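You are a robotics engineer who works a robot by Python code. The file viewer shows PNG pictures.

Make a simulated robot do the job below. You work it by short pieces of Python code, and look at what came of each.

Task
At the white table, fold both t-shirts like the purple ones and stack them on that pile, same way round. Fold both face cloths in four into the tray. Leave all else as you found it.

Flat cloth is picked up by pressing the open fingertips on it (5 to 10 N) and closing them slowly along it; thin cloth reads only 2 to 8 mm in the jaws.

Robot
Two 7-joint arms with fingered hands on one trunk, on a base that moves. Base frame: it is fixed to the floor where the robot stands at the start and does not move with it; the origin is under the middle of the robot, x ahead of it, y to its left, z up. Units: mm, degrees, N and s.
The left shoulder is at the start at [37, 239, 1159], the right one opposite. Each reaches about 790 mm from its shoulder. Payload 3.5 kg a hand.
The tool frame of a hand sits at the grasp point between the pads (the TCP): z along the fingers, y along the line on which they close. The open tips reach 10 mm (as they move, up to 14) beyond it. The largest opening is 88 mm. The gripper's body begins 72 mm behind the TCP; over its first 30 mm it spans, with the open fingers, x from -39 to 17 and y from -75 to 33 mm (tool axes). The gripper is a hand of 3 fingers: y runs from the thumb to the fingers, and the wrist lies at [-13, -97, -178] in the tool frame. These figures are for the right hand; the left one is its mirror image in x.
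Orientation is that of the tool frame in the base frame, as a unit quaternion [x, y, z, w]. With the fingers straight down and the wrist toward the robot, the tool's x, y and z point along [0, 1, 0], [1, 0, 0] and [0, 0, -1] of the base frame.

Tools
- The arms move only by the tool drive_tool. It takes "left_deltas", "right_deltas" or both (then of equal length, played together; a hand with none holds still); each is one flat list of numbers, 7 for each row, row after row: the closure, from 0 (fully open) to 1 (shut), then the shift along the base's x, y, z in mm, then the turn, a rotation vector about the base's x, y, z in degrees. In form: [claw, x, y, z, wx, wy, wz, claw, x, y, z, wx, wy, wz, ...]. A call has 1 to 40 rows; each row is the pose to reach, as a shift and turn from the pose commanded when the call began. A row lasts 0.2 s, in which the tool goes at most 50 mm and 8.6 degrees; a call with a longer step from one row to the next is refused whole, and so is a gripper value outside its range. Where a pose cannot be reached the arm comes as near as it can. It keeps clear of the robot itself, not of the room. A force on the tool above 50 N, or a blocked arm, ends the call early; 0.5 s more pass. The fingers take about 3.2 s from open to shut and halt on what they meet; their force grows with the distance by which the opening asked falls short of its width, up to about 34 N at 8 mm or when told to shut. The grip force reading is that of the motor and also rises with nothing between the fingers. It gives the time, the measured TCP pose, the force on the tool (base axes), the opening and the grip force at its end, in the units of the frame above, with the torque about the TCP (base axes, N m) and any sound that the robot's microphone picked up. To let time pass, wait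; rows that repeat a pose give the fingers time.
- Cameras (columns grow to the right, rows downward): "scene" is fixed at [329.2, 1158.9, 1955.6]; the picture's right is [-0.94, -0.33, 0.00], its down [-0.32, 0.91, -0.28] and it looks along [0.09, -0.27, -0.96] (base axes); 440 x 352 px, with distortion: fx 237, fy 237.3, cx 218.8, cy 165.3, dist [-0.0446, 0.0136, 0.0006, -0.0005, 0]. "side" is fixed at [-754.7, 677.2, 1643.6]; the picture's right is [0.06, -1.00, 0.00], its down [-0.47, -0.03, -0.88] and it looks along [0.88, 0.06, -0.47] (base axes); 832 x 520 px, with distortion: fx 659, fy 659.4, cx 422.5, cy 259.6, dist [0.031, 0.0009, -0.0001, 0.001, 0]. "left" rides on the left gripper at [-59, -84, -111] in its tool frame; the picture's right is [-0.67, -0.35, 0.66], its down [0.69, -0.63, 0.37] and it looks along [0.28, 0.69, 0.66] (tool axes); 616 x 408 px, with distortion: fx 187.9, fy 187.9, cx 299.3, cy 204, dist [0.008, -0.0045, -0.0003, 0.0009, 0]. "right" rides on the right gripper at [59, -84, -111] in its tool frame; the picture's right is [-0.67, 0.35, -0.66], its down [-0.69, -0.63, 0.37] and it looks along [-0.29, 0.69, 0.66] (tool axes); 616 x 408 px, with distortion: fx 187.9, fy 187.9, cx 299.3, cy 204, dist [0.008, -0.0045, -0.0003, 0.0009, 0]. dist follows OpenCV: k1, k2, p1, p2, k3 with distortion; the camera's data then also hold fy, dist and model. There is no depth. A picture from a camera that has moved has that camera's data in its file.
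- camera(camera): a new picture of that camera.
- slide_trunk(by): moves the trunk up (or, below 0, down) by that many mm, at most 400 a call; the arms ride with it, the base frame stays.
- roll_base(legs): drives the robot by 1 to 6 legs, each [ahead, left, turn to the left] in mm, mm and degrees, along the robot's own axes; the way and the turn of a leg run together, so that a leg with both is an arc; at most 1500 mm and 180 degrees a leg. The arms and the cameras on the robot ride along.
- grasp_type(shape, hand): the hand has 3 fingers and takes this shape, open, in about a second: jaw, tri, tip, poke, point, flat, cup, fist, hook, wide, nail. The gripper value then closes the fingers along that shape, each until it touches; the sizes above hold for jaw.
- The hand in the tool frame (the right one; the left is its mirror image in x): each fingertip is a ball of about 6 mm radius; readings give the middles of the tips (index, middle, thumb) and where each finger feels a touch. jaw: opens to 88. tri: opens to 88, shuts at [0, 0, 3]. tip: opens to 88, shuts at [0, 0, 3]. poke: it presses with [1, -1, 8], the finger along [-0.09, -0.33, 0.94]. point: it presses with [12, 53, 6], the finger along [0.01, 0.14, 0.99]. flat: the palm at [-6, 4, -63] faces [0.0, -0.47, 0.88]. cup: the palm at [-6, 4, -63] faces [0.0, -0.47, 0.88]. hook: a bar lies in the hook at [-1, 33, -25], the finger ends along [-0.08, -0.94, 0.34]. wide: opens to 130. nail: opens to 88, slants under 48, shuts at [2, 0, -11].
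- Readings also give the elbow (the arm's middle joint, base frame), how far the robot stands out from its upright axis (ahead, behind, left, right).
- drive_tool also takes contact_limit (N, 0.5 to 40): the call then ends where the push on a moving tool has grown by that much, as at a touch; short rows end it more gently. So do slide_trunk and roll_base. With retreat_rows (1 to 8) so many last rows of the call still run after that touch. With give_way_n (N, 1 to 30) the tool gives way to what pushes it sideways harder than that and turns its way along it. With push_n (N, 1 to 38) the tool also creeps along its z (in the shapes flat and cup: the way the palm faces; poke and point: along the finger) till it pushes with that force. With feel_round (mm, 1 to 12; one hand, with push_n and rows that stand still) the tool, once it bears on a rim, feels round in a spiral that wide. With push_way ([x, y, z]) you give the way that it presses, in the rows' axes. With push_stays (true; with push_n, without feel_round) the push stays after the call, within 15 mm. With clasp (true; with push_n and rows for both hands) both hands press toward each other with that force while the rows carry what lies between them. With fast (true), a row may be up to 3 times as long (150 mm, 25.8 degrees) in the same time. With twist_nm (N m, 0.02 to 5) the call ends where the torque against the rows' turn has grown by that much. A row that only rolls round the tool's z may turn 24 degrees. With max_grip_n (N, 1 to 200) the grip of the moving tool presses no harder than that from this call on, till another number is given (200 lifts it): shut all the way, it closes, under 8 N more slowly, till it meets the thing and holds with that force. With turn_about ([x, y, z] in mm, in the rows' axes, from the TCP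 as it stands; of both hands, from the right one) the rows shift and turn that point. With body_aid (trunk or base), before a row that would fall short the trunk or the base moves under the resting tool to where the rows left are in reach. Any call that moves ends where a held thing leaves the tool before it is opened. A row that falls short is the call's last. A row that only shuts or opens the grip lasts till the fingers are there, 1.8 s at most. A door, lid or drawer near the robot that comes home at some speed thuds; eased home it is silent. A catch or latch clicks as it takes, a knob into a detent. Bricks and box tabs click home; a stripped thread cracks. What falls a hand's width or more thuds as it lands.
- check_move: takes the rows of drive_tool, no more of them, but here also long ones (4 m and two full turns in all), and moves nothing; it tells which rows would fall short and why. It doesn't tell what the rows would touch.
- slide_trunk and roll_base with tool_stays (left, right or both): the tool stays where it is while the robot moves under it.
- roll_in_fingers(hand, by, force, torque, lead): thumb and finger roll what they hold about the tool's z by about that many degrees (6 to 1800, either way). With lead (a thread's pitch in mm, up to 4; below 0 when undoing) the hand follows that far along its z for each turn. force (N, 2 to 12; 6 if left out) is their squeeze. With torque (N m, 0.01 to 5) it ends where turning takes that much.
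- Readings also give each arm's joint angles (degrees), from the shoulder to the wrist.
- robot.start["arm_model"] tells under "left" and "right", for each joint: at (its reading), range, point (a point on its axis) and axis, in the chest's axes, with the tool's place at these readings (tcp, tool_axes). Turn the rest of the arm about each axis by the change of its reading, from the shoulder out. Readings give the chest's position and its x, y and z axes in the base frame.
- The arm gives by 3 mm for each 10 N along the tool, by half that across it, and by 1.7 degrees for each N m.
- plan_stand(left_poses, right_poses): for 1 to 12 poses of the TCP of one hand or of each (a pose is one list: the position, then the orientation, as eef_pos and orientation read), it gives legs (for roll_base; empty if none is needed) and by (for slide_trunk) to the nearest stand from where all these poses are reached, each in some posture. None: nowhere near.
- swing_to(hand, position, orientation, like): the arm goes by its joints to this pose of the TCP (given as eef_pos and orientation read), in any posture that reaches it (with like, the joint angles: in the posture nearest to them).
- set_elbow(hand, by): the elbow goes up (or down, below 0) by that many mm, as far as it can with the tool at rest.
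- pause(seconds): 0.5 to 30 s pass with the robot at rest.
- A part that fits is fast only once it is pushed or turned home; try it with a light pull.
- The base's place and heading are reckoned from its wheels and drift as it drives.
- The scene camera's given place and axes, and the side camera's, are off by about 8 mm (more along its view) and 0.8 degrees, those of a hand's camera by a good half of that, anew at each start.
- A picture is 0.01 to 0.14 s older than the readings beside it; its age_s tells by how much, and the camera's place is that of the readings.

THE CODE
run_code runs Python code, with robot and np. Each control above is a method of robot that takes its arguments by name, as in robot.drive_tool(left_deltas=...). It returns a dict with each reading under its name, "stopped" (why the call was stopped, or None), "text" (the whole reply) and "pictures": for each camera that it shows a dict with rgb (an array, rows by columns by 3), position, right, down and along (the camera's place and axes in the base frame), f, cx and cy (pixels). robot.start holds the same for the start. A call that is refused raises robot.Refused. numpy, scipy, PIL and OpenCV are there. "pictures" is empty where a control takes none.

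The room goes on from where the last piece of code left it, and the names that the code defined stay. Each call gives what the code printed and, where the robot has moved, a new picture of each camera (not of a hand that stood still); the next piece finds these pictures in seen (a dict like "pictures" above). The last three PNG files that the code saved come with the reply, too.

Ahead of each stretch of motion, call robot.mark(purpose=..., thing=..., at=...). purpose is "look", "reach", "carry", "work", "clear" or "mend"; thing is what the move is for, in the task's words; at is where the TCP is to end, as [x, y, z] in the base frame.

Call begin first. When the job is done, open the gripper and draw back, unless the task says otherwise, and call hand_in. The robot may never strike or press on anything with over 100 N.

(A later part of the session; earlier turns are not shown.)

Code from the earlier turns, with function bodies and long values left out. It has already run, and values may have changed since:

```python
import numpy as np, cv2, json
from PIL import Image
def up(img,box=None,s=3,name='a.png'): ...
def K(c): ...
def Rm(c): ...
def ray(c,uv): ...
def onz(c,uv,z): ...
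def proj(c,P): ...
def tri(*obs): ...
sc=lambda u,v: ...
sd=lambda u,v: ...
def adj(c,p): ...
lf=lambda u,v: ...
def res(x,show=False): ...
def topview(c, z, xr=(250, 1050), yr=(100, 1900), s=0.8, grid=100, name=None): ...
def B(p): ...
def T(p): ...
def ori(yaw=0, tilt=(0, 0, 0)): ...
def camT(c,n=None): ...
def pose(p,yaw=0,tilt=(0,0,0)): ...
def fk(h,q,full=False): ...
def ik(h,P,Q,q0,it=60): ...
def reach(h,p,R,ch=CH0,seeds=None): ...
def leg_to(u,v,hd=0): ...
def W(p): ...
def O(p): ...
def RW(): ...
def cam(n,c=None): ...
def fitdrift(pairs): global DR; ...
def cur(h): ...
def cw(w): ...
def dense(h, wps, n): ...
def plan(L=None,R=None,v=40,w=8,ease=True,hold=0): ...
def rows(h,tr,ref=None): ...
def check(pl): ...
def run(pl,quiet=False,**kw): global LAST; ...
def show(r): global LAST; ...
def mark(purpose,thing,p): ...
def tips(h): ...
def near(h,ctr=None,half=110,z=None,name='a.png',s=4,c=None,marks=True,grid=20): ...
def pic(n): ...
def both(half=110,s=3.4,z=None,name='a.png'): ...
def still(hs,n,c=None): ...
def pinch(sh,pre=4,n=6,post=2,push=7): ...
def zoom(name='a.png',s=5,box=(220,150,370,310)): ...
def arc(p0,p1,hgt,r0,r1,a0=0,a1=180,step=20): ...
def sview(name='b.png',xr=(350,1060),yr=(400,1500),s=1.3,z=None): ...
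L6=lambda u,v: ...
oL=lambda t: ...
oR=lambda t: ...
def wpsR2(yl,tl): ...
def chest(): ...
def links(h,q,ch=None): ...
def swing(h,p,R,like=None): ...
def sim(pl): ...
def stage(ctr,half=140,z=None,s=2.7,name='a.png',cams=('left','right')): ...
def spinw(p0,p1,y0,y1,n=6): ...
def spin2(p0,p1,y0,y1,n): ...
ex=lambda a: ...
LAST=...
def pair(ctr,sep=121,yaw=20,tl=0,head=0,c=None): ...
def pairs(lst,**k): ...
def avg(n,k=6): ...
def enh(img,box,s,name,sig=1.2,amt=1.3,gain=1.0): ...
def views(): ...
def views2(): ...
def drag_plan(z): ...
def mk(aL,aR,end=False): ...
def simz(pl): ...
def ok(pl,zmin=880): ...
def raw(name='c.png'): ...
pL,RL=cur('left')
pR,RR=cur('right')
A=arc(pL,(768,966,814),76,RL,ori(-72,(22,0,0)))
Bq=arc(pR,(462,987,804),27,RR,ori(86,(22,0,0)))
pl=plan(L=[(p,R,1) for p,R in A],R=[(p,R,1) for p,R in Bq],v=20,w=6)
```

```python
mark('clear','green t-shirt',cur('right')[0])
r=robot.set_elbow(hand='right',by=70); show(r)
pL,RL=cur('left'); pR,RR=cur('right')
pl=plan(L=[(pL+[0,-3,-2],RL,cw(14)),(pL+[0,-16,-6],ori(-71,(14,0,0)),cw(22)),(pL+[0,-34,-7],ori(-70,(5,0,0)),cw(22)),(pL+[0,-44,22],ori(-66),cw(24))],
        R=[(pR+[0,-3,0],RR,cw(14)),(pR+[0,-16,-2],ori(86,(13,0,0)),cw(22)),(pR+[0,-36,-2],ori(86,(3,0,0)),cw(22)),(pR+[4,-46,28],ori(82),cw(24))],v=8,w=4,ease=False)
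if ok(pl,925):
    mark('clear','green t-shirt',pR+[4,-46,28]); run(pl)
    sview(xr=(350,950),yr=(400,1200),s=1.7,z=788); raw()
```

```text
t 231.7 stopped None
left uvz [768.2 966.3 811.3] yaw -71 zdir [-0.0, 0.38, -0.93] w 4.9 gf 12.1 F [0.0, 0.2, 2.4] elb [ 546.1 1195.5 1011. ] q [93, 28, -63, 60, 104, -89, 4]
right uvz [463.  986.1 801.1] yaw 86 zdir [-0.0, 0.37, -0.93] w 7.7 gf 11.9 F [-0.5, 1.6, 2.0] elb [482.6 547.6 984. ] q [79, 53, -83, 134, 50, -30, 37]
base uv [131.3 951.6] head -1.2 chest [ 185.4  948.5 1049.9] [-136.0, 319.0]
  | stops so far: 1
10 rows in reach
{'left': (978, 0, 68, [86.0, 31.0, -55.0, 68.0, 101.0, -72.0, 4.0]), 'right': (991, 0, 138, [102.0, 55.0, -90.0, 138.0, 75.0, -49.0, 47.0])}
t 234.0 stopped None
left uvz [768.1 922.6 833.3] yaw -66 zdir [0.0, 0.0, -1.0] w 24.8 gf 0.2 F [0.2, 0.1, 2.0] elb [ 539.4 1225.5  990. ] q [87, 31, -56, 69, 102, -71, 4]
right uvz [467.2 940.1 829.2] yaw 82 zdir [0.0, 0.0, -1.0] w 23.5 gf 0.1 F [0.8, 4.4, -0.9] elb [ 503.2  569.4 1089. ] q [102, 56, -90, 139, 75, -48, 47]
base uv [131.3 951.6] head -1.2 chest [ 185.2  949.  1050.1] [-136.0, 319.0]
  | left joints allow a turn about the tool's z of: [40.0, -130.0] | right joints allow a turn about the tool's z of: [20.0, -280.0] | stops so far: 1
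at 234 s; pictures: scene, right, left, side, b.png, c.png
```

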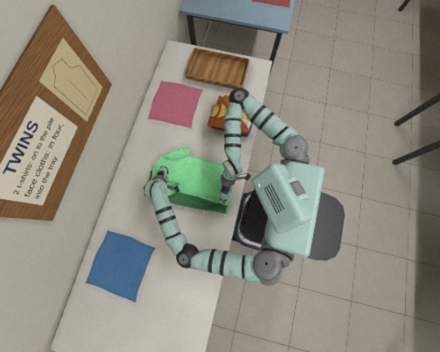

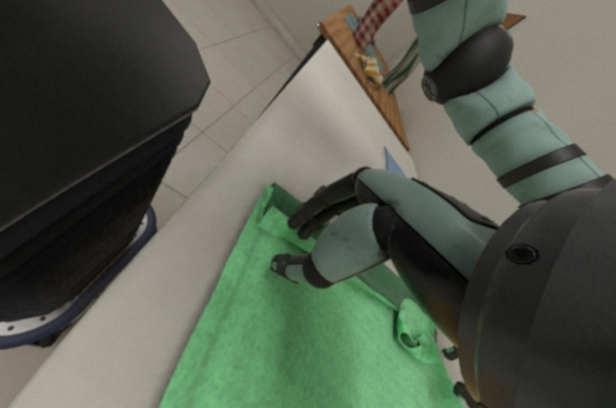

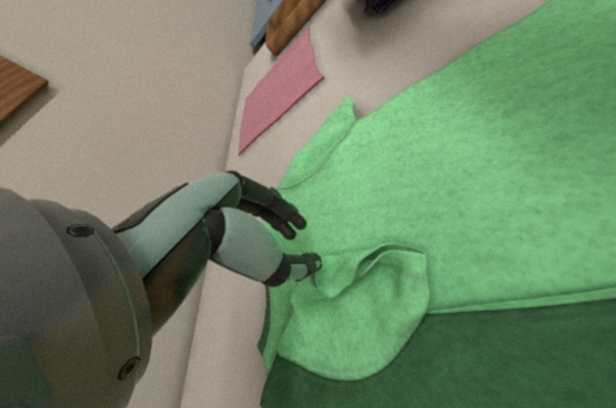

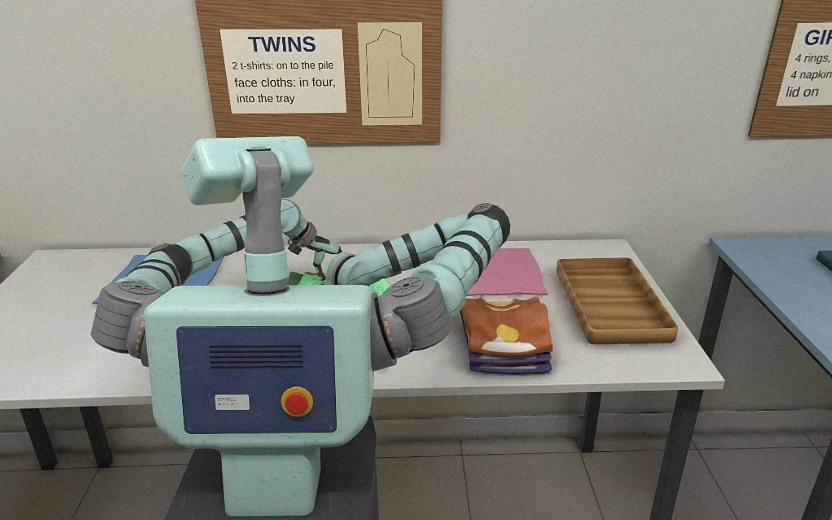

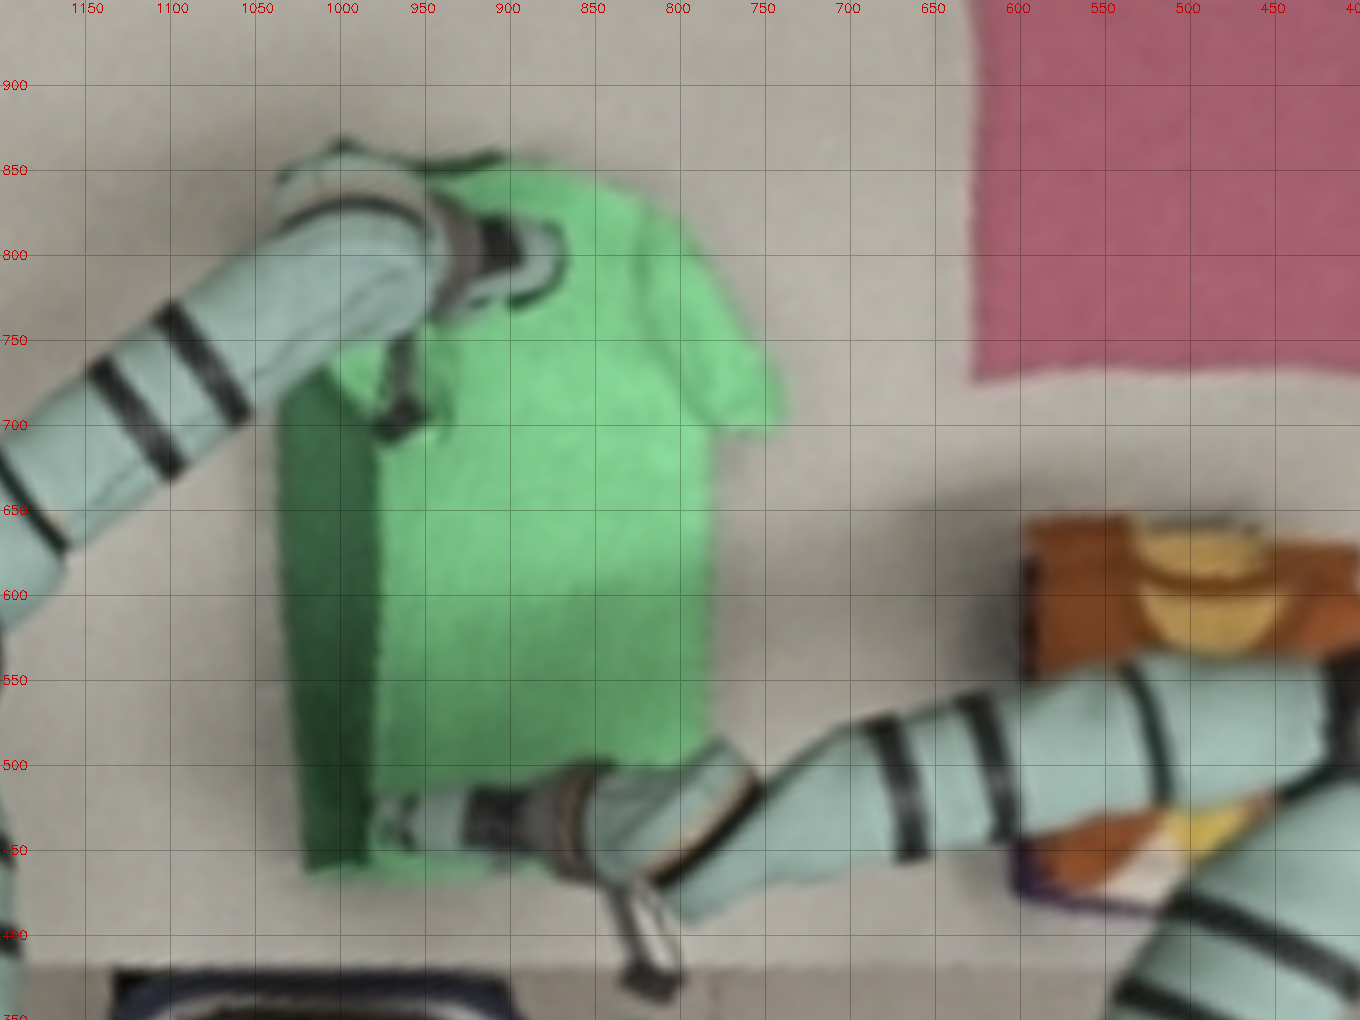

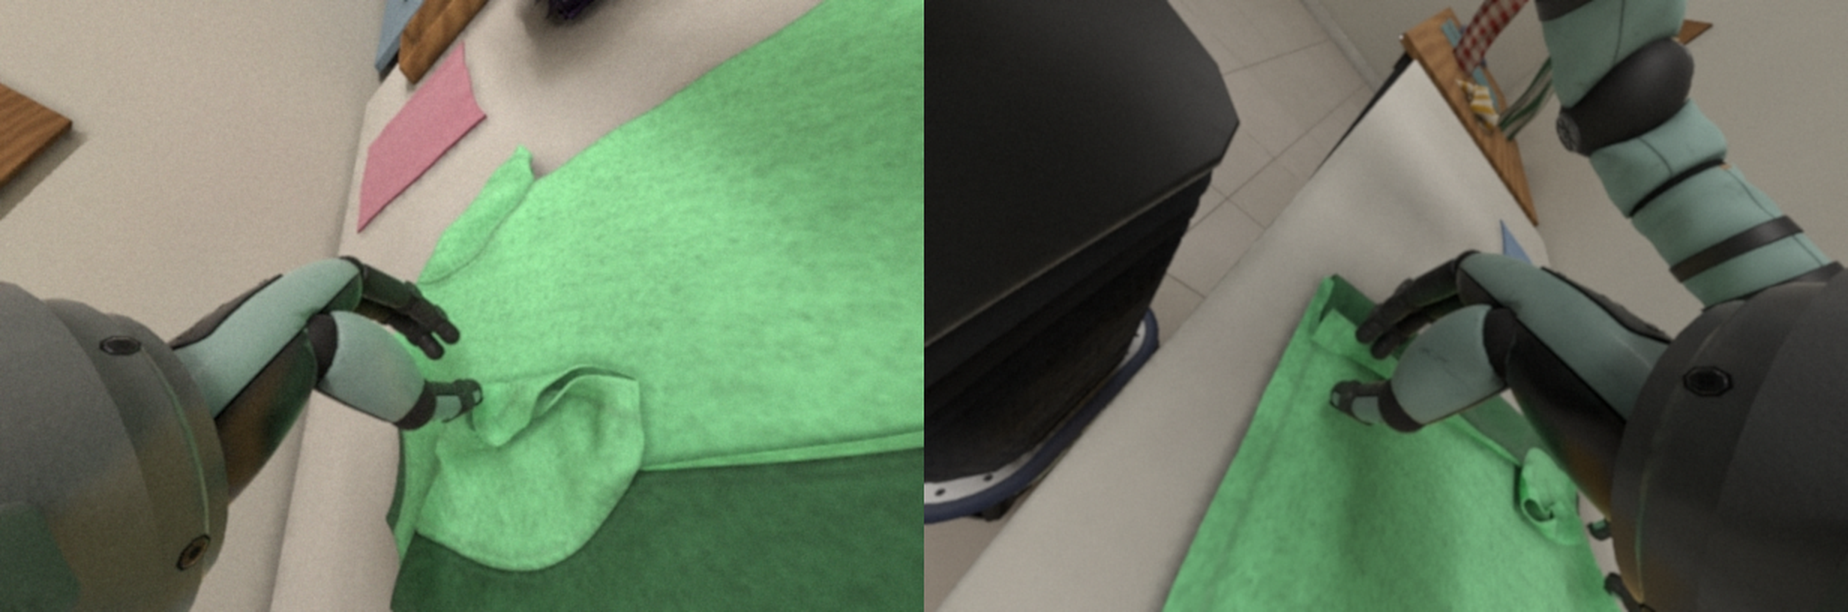

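```python
cR=avg('right',4); cL=avg('left',4)
enh(cR['rgb'],(220,160,470,390),5,'c.png',amt=.6,gain=1.5)
a=topview(cR,790,xr=(420,720),yr=(880,1080),s=3,grid=20); b=topview(cL,790,xr=(580,880),yr=(700,1080),s=3,grid=20)
Image.fromarray(np.clip(np.hstack([a*1.5,b]),0,255).astype(np.uint8)).save('a.png')
```

```text
at 234 s; pictures: c.png, a.png
```

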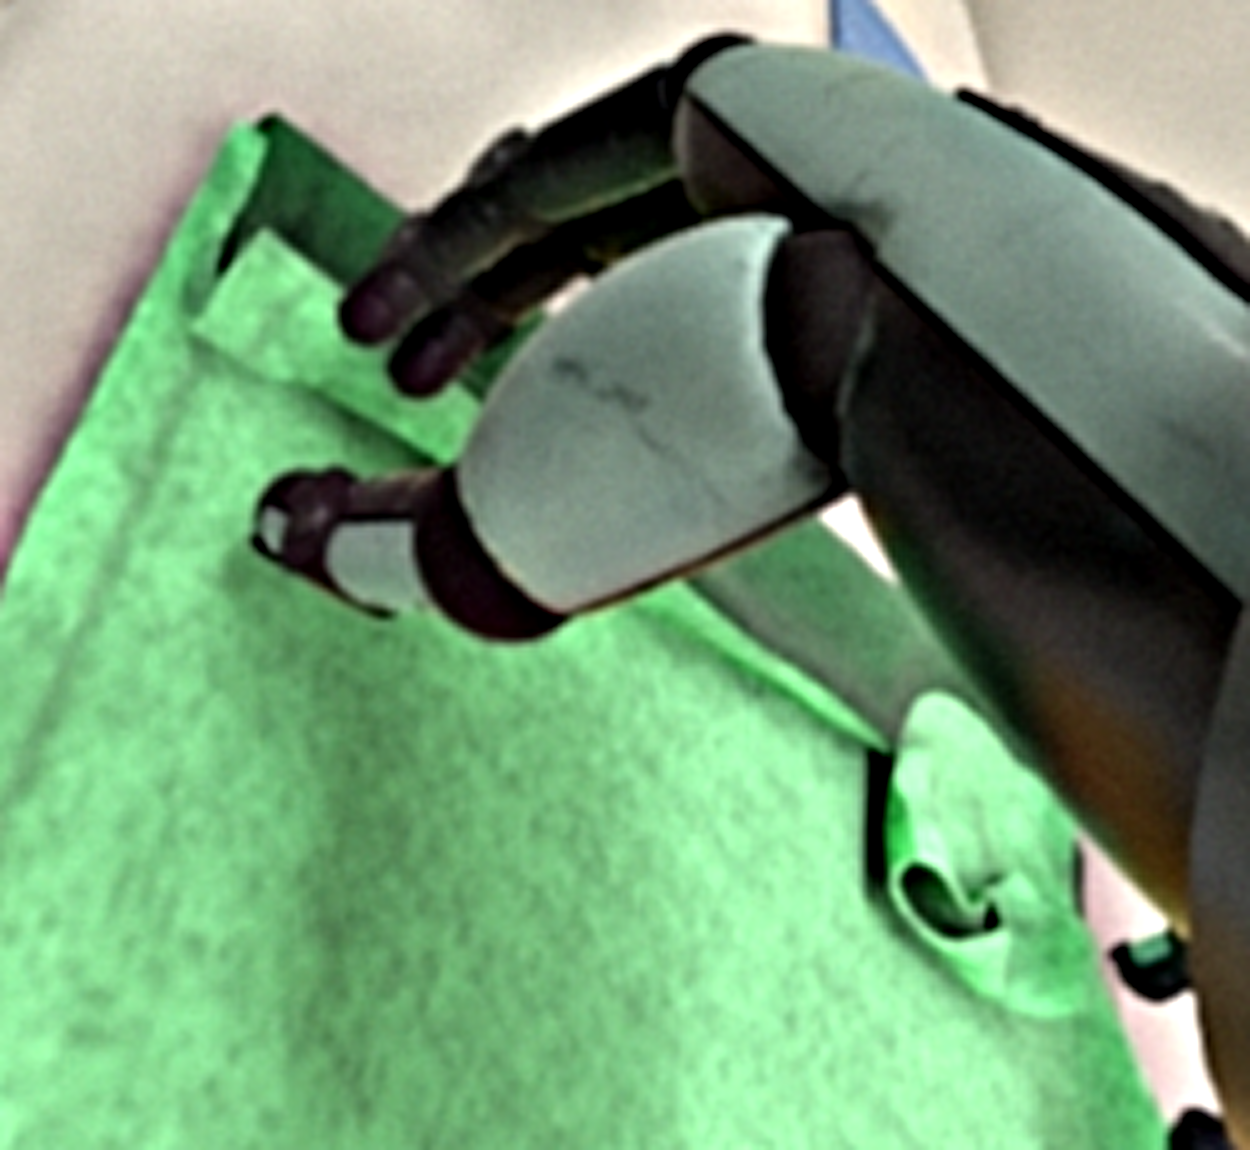

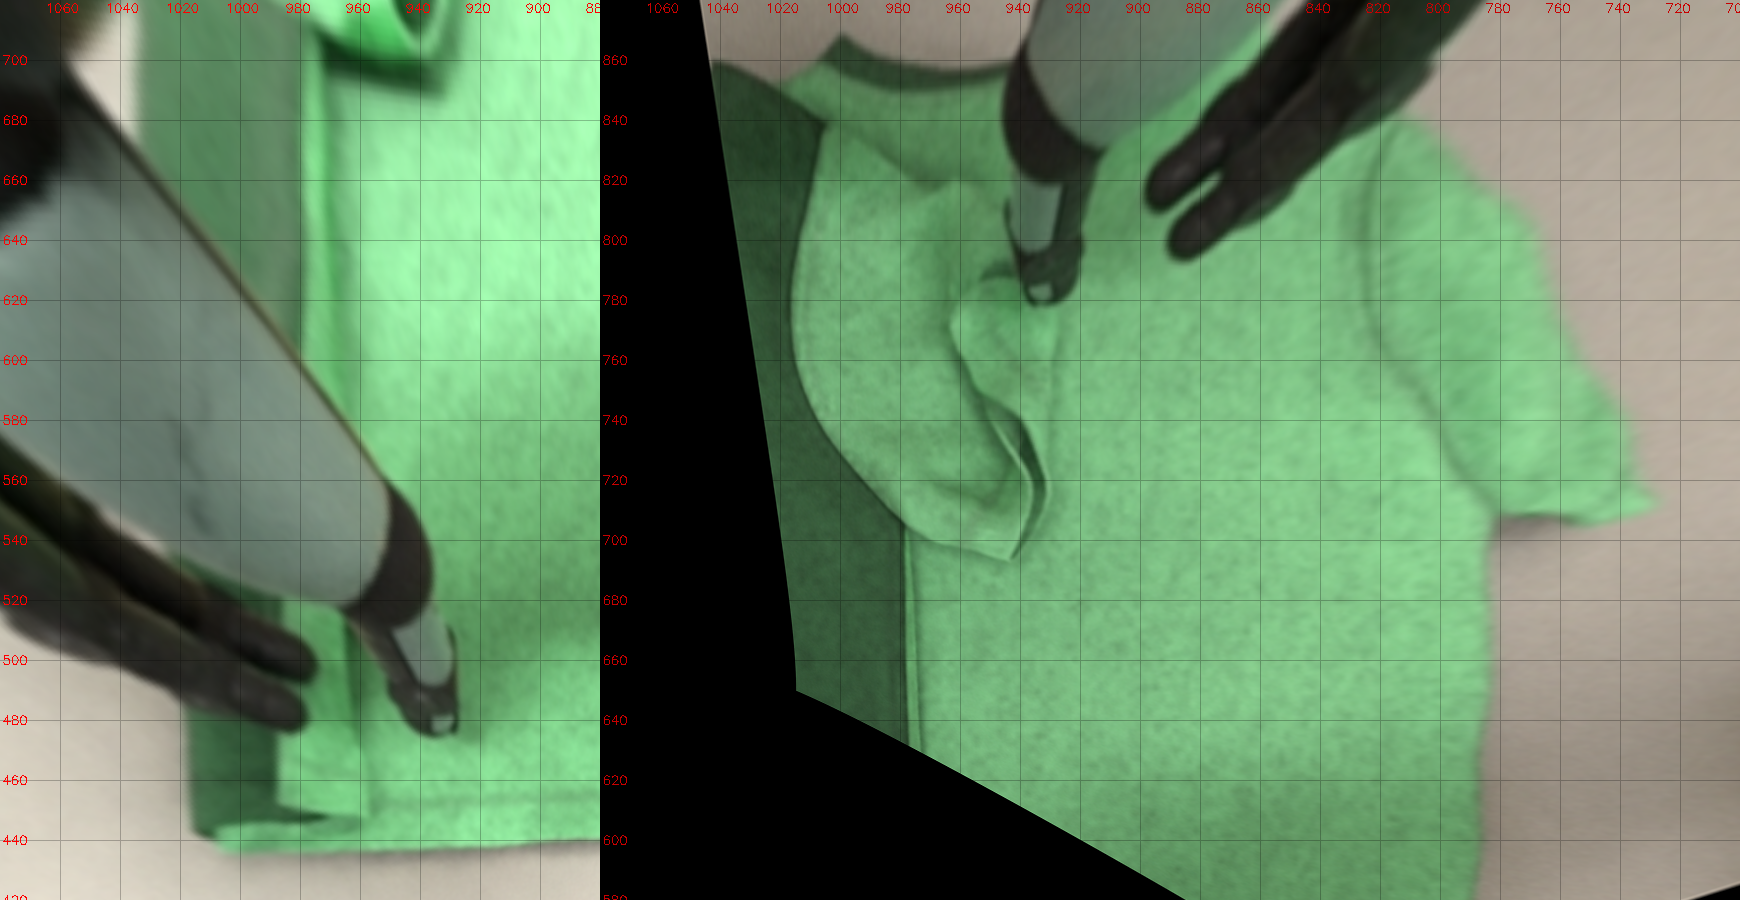

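```python
pl=plan(L=[((690,965,868),ori(-70),cw(26)),((535,925,866),ori(-80),cw(28)),((460,806,826),ori(-86),cw(28))],
        R=[((565,810,868),ori(74),cw(28)),((695,765,866),ori(68),cw(30)),((758,782,834),ori(66),cw(31))],v=40,w=8)
if ok(pl,920):
    mark('reach','green t-shirt',(758,782,834)); run(pl)
    both(half=90,s=4.8,z=789); sview(xr=(350,950),yr=(500,1200),s=1.7,z=788); raw()
```

```text
14 rows in reach
{'left': (965, 0, 126, [87.0, 22.0, -69.0, 117.0, 81.0, -77.0, 49.0]), 'right': (1076, 0, 139, [98.0, 60.0, -88.0, 79.0, 136.0, -53.0, -27.0])}
t 237.4 stopped None
left uvz [459.5 805.5 826.6] yaw -86 zdir [0.0, -0.0, -1.0] w 28.7 gf 0.0 F [1.2, 1.9, 2.1] elb [ 536.1 1178.5  966. ] q [86, 22, -69, 118, 81, -78, 49]
right uvz [757.7 782.2 833.4] yaw 66 zdir [0.0, -0.0, -1.0] w 29.4 gf 0.0 F [0.0, 1.6, -1.9] elb [ 487.  542. 1077.] q [97, 61, -86, 79, 135, -53, -26]
base uv [131.3 951.6] head -1.2 chest [ 184.6  948.2 1051.3] [-136.0, 319.0]
  | left joints allow a turn about the tool's z of: [120.0, -80.0] | right joints allow a turn about the tool's z of: [30.0, -60.0] | stops so far: 1
at 237 s; pictures: scene, right, left, side, a.png, b.png, c.png
```

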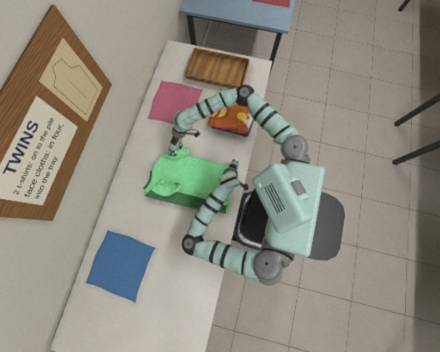

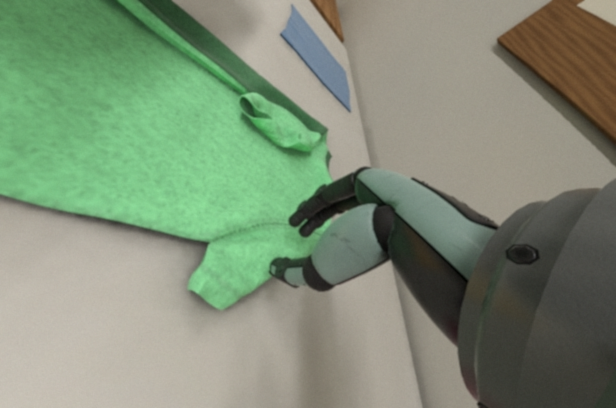

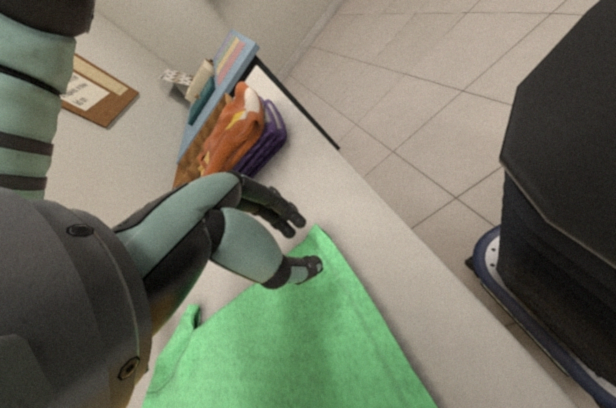

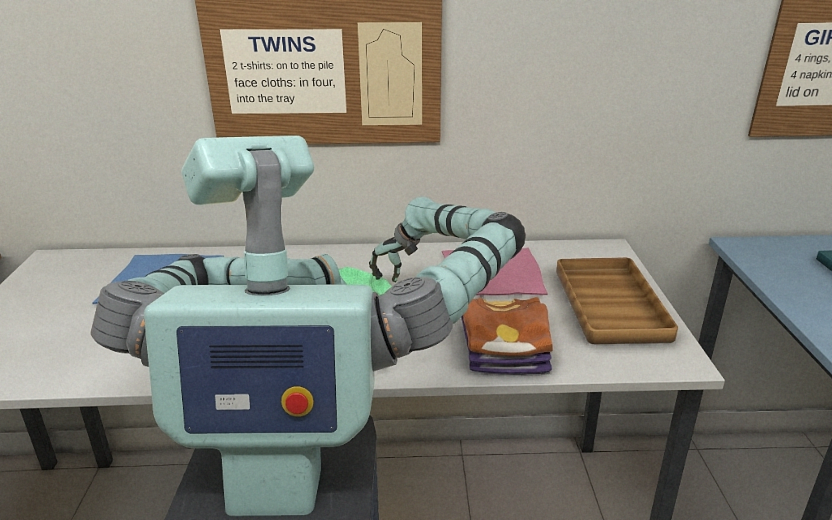

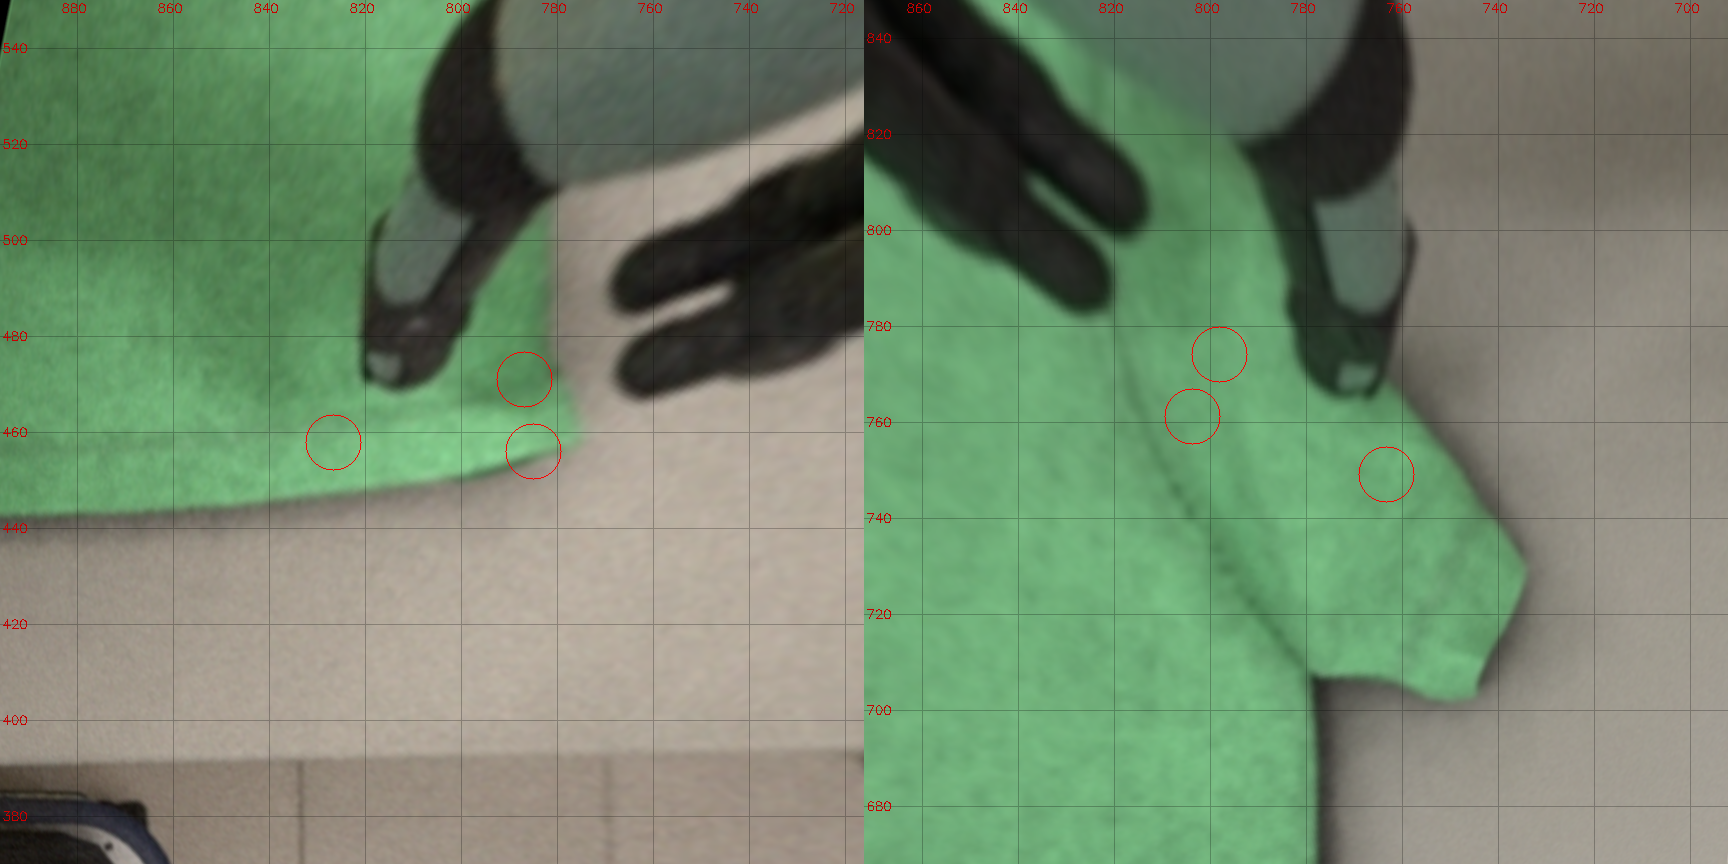

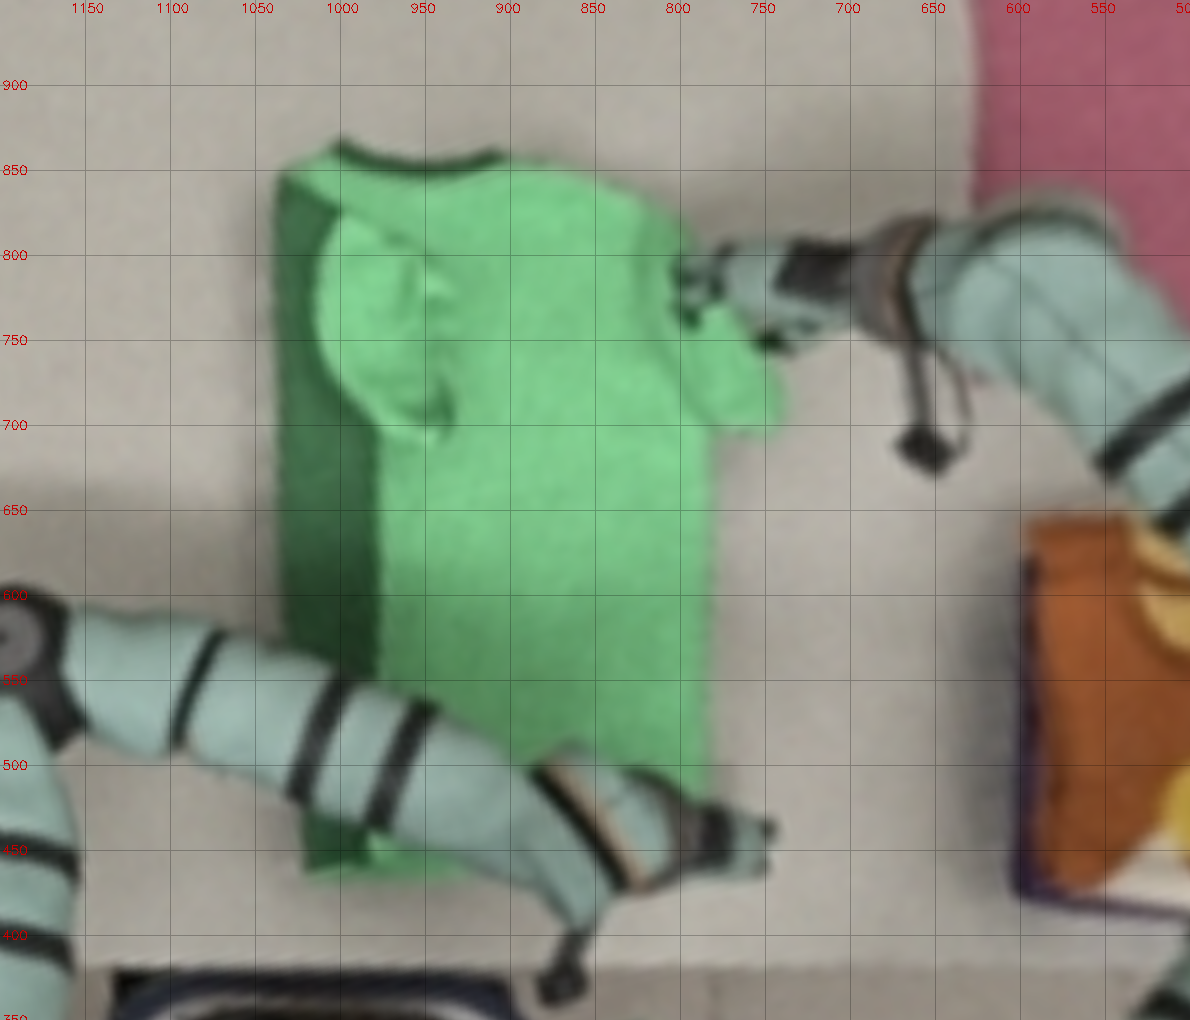

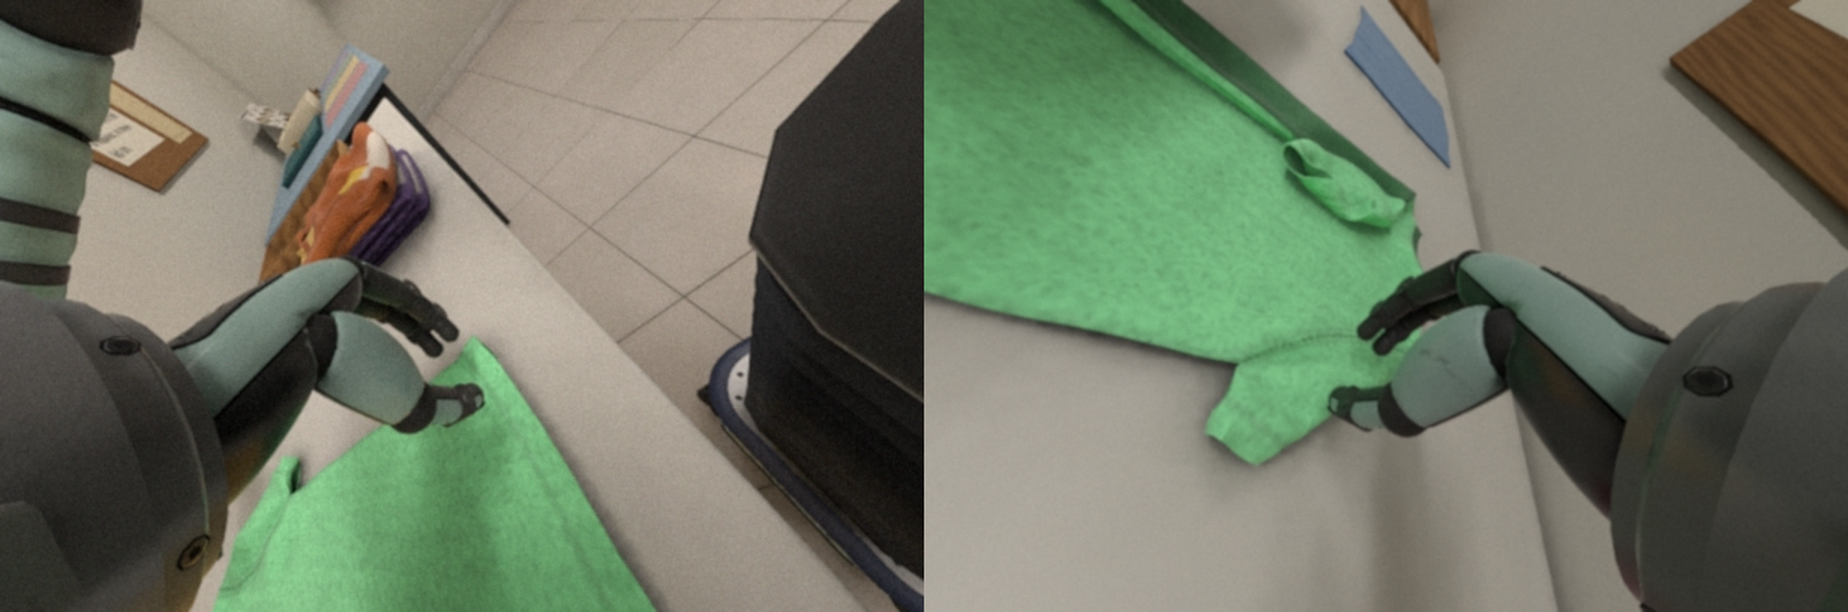

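```python
pl=plan(L=[((468,806,795),ori(-87)*ex(-2),cw(27))],R=[((759,779,797),ori(66),cw(31))],v=12,w=6)
mark('reach','green t-shirt',(759,779,797)); run(pl,quiet=True)
pinch({'left':(-1,15),'right':(4,10)},pre=3,n=7,push=7)
both(half=90,s=4.8,z=790); zoom('c.png')
```

```text
t 241.8 stopped None
left uvz [466.  820.3 790.6] yaw -87 zdir [-0.0, -0.03, -1.0] w 7.7 gf 11.7 F [0.6, -0.8, 8.4] elb [ 524.  1205.1  935. ] q [80, 25, -70, 118, 76, -73, 42]
right uvz [763.  789.2 791.7] yaw 66 zdir [0.0, 0.0, -1.0] w 10.5 gf 12.2 F [0.8, 0.6, 9.5] elb [ 495.3  553.2 1048. ] q [92, 56, -85, 75, 133, -51, -30]
base uv [131.3 951.6] head -1.2 chest [ 182.8  948.3 1051.4] [-136.0, 319.0]
  | left joints allow a turn about the tool's z of: [160.0, -80.0] | right joints allow a turn about the tool's z of: [20.0, -50.0] | stops so far: 1
at 242 s; pictures: scene, right, left, side, a.png, c.png
```

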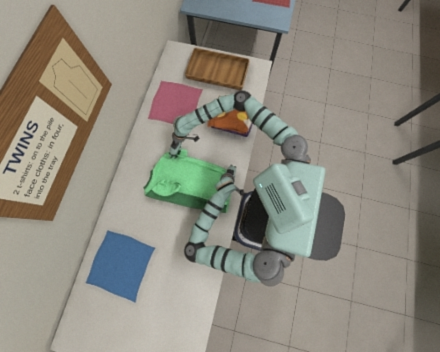

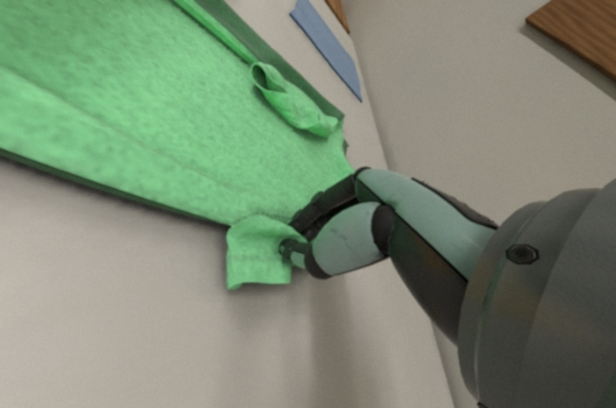

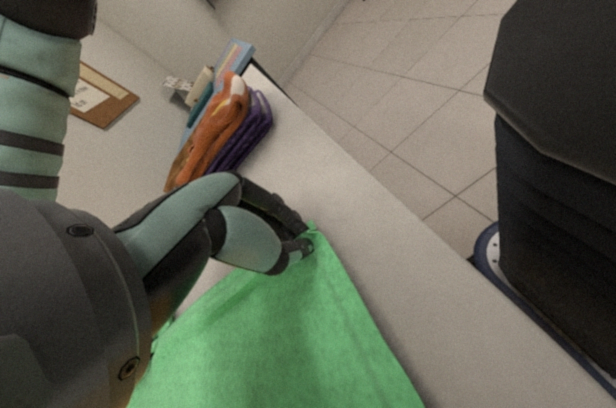

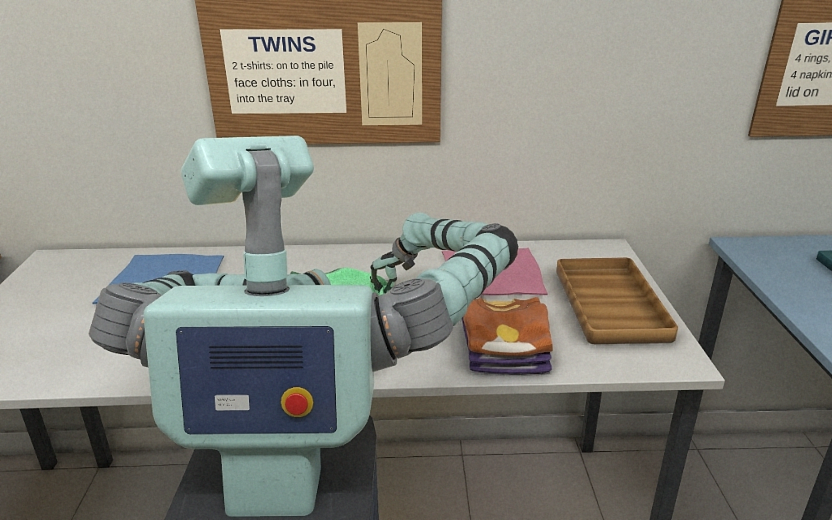

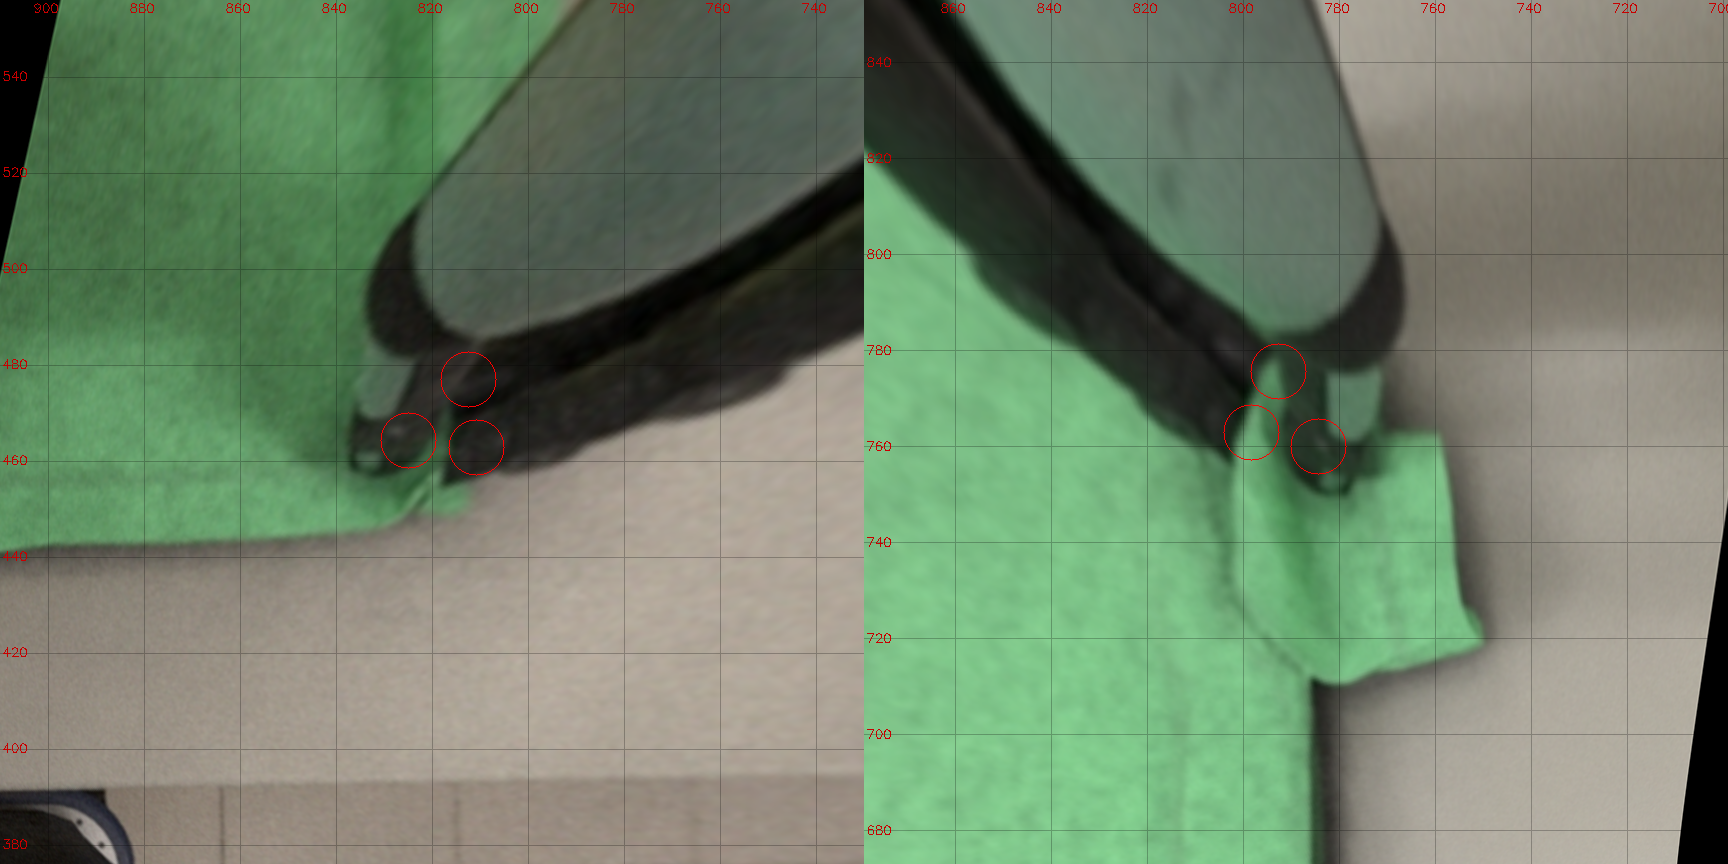

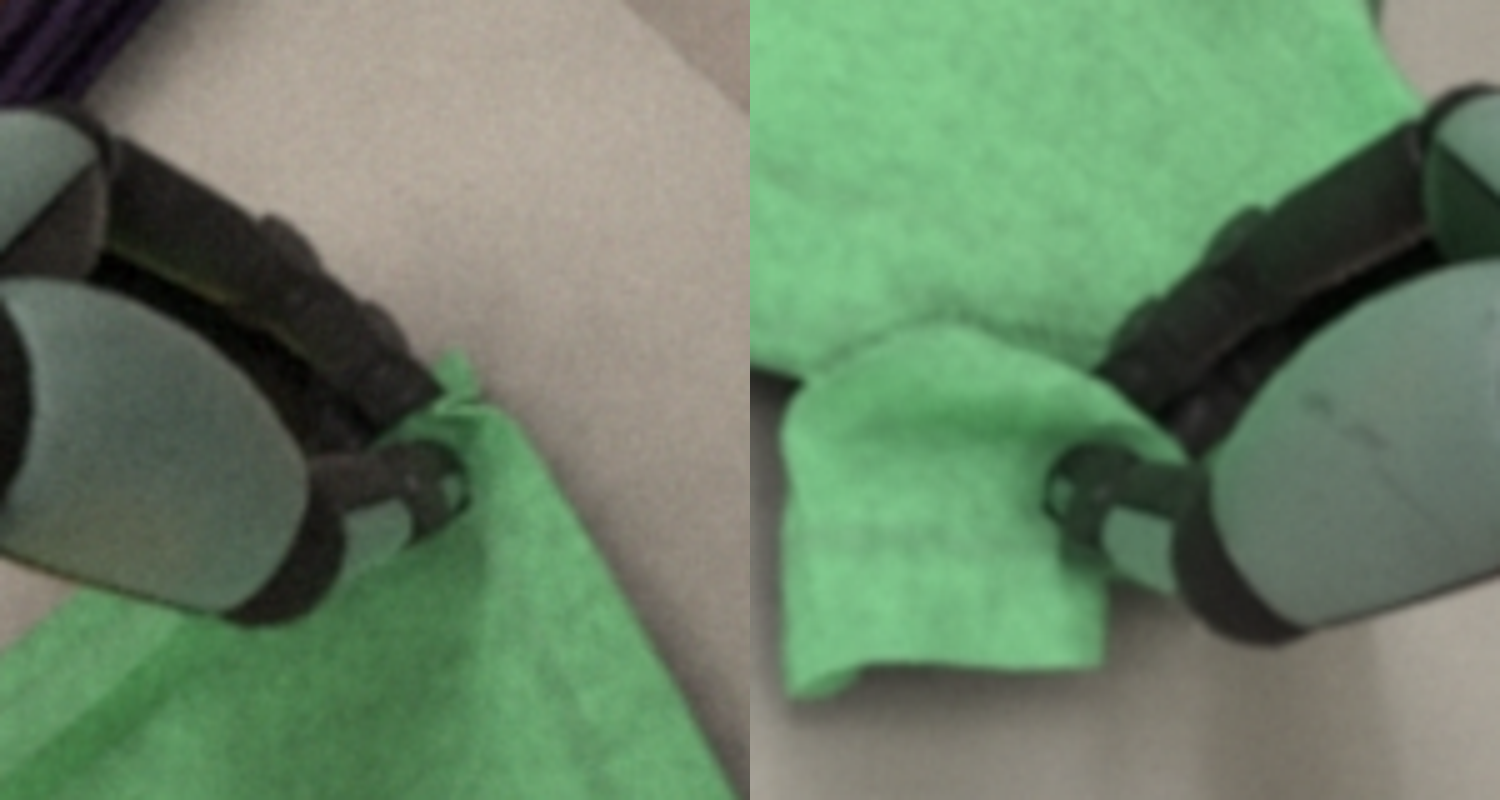

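```python
pL,RL=cur('left'); pR,RR=cur('right')
A=arc(pL,(466,870,804),24,RL,ori(-87,(-18,0,0))); Bq=arc(pR,(765,920,816),60,RR,ori(70,(-22,0,0)))
pl=plan(L=[(p,R,1) for p,R in A],R=[(p,R,1) for p,R in Bq],v=18,w=6)
if ok(pl,885):
    mark('work','green t-shirt',(765,920,816)); run(pl)
    sview(xr=(350,950),yr=(600,1300),s=1.7,z=788); raw()
```

```text
13 rows in reach
{'left': (897, 0, 130, [63.0, 40.0, -63.0, 130.0, 68.0, -55.0, 27.0]), 'right': (1052, 0, 76, [110.0, 29.0, -98.0, 59.0, 126.0, -66.0, -5.0])}
t 246.0 stopped None
left uvz [466.9 870.5 801.3] yaw -87 zdir [0.0, -0.31, -0.95] w 6.8 gf 11.9 F [0.8, 0.8, 2.9] elb [ 477.5 1300.9  897. ] q [64, 39, -63, 130, 67, -56, 28]
right uvz [765.2 918.8 813.1] yaw 68 zdir [-0.01, -0.37, -0.93] w 9.0 gf 11.9 F [-0.4, 0.5, -1.6] elb [ 540.4  702.  1088. ] q [110, 30, -97, 62, 125, -66, -4]
base uv [131.3 951.6] head -1.2 chest [ 184.8  949.4 1051.2] [-136.0, 319.0]
  | left joints allow a turn about the tool's z of: [260.0, -90.0] | right joints allow a turn about the tool's z of: [80.0, -30.0] | stops so far: 1
at 246 s; pictures: scene, right, left, side, b.png, c.png
```

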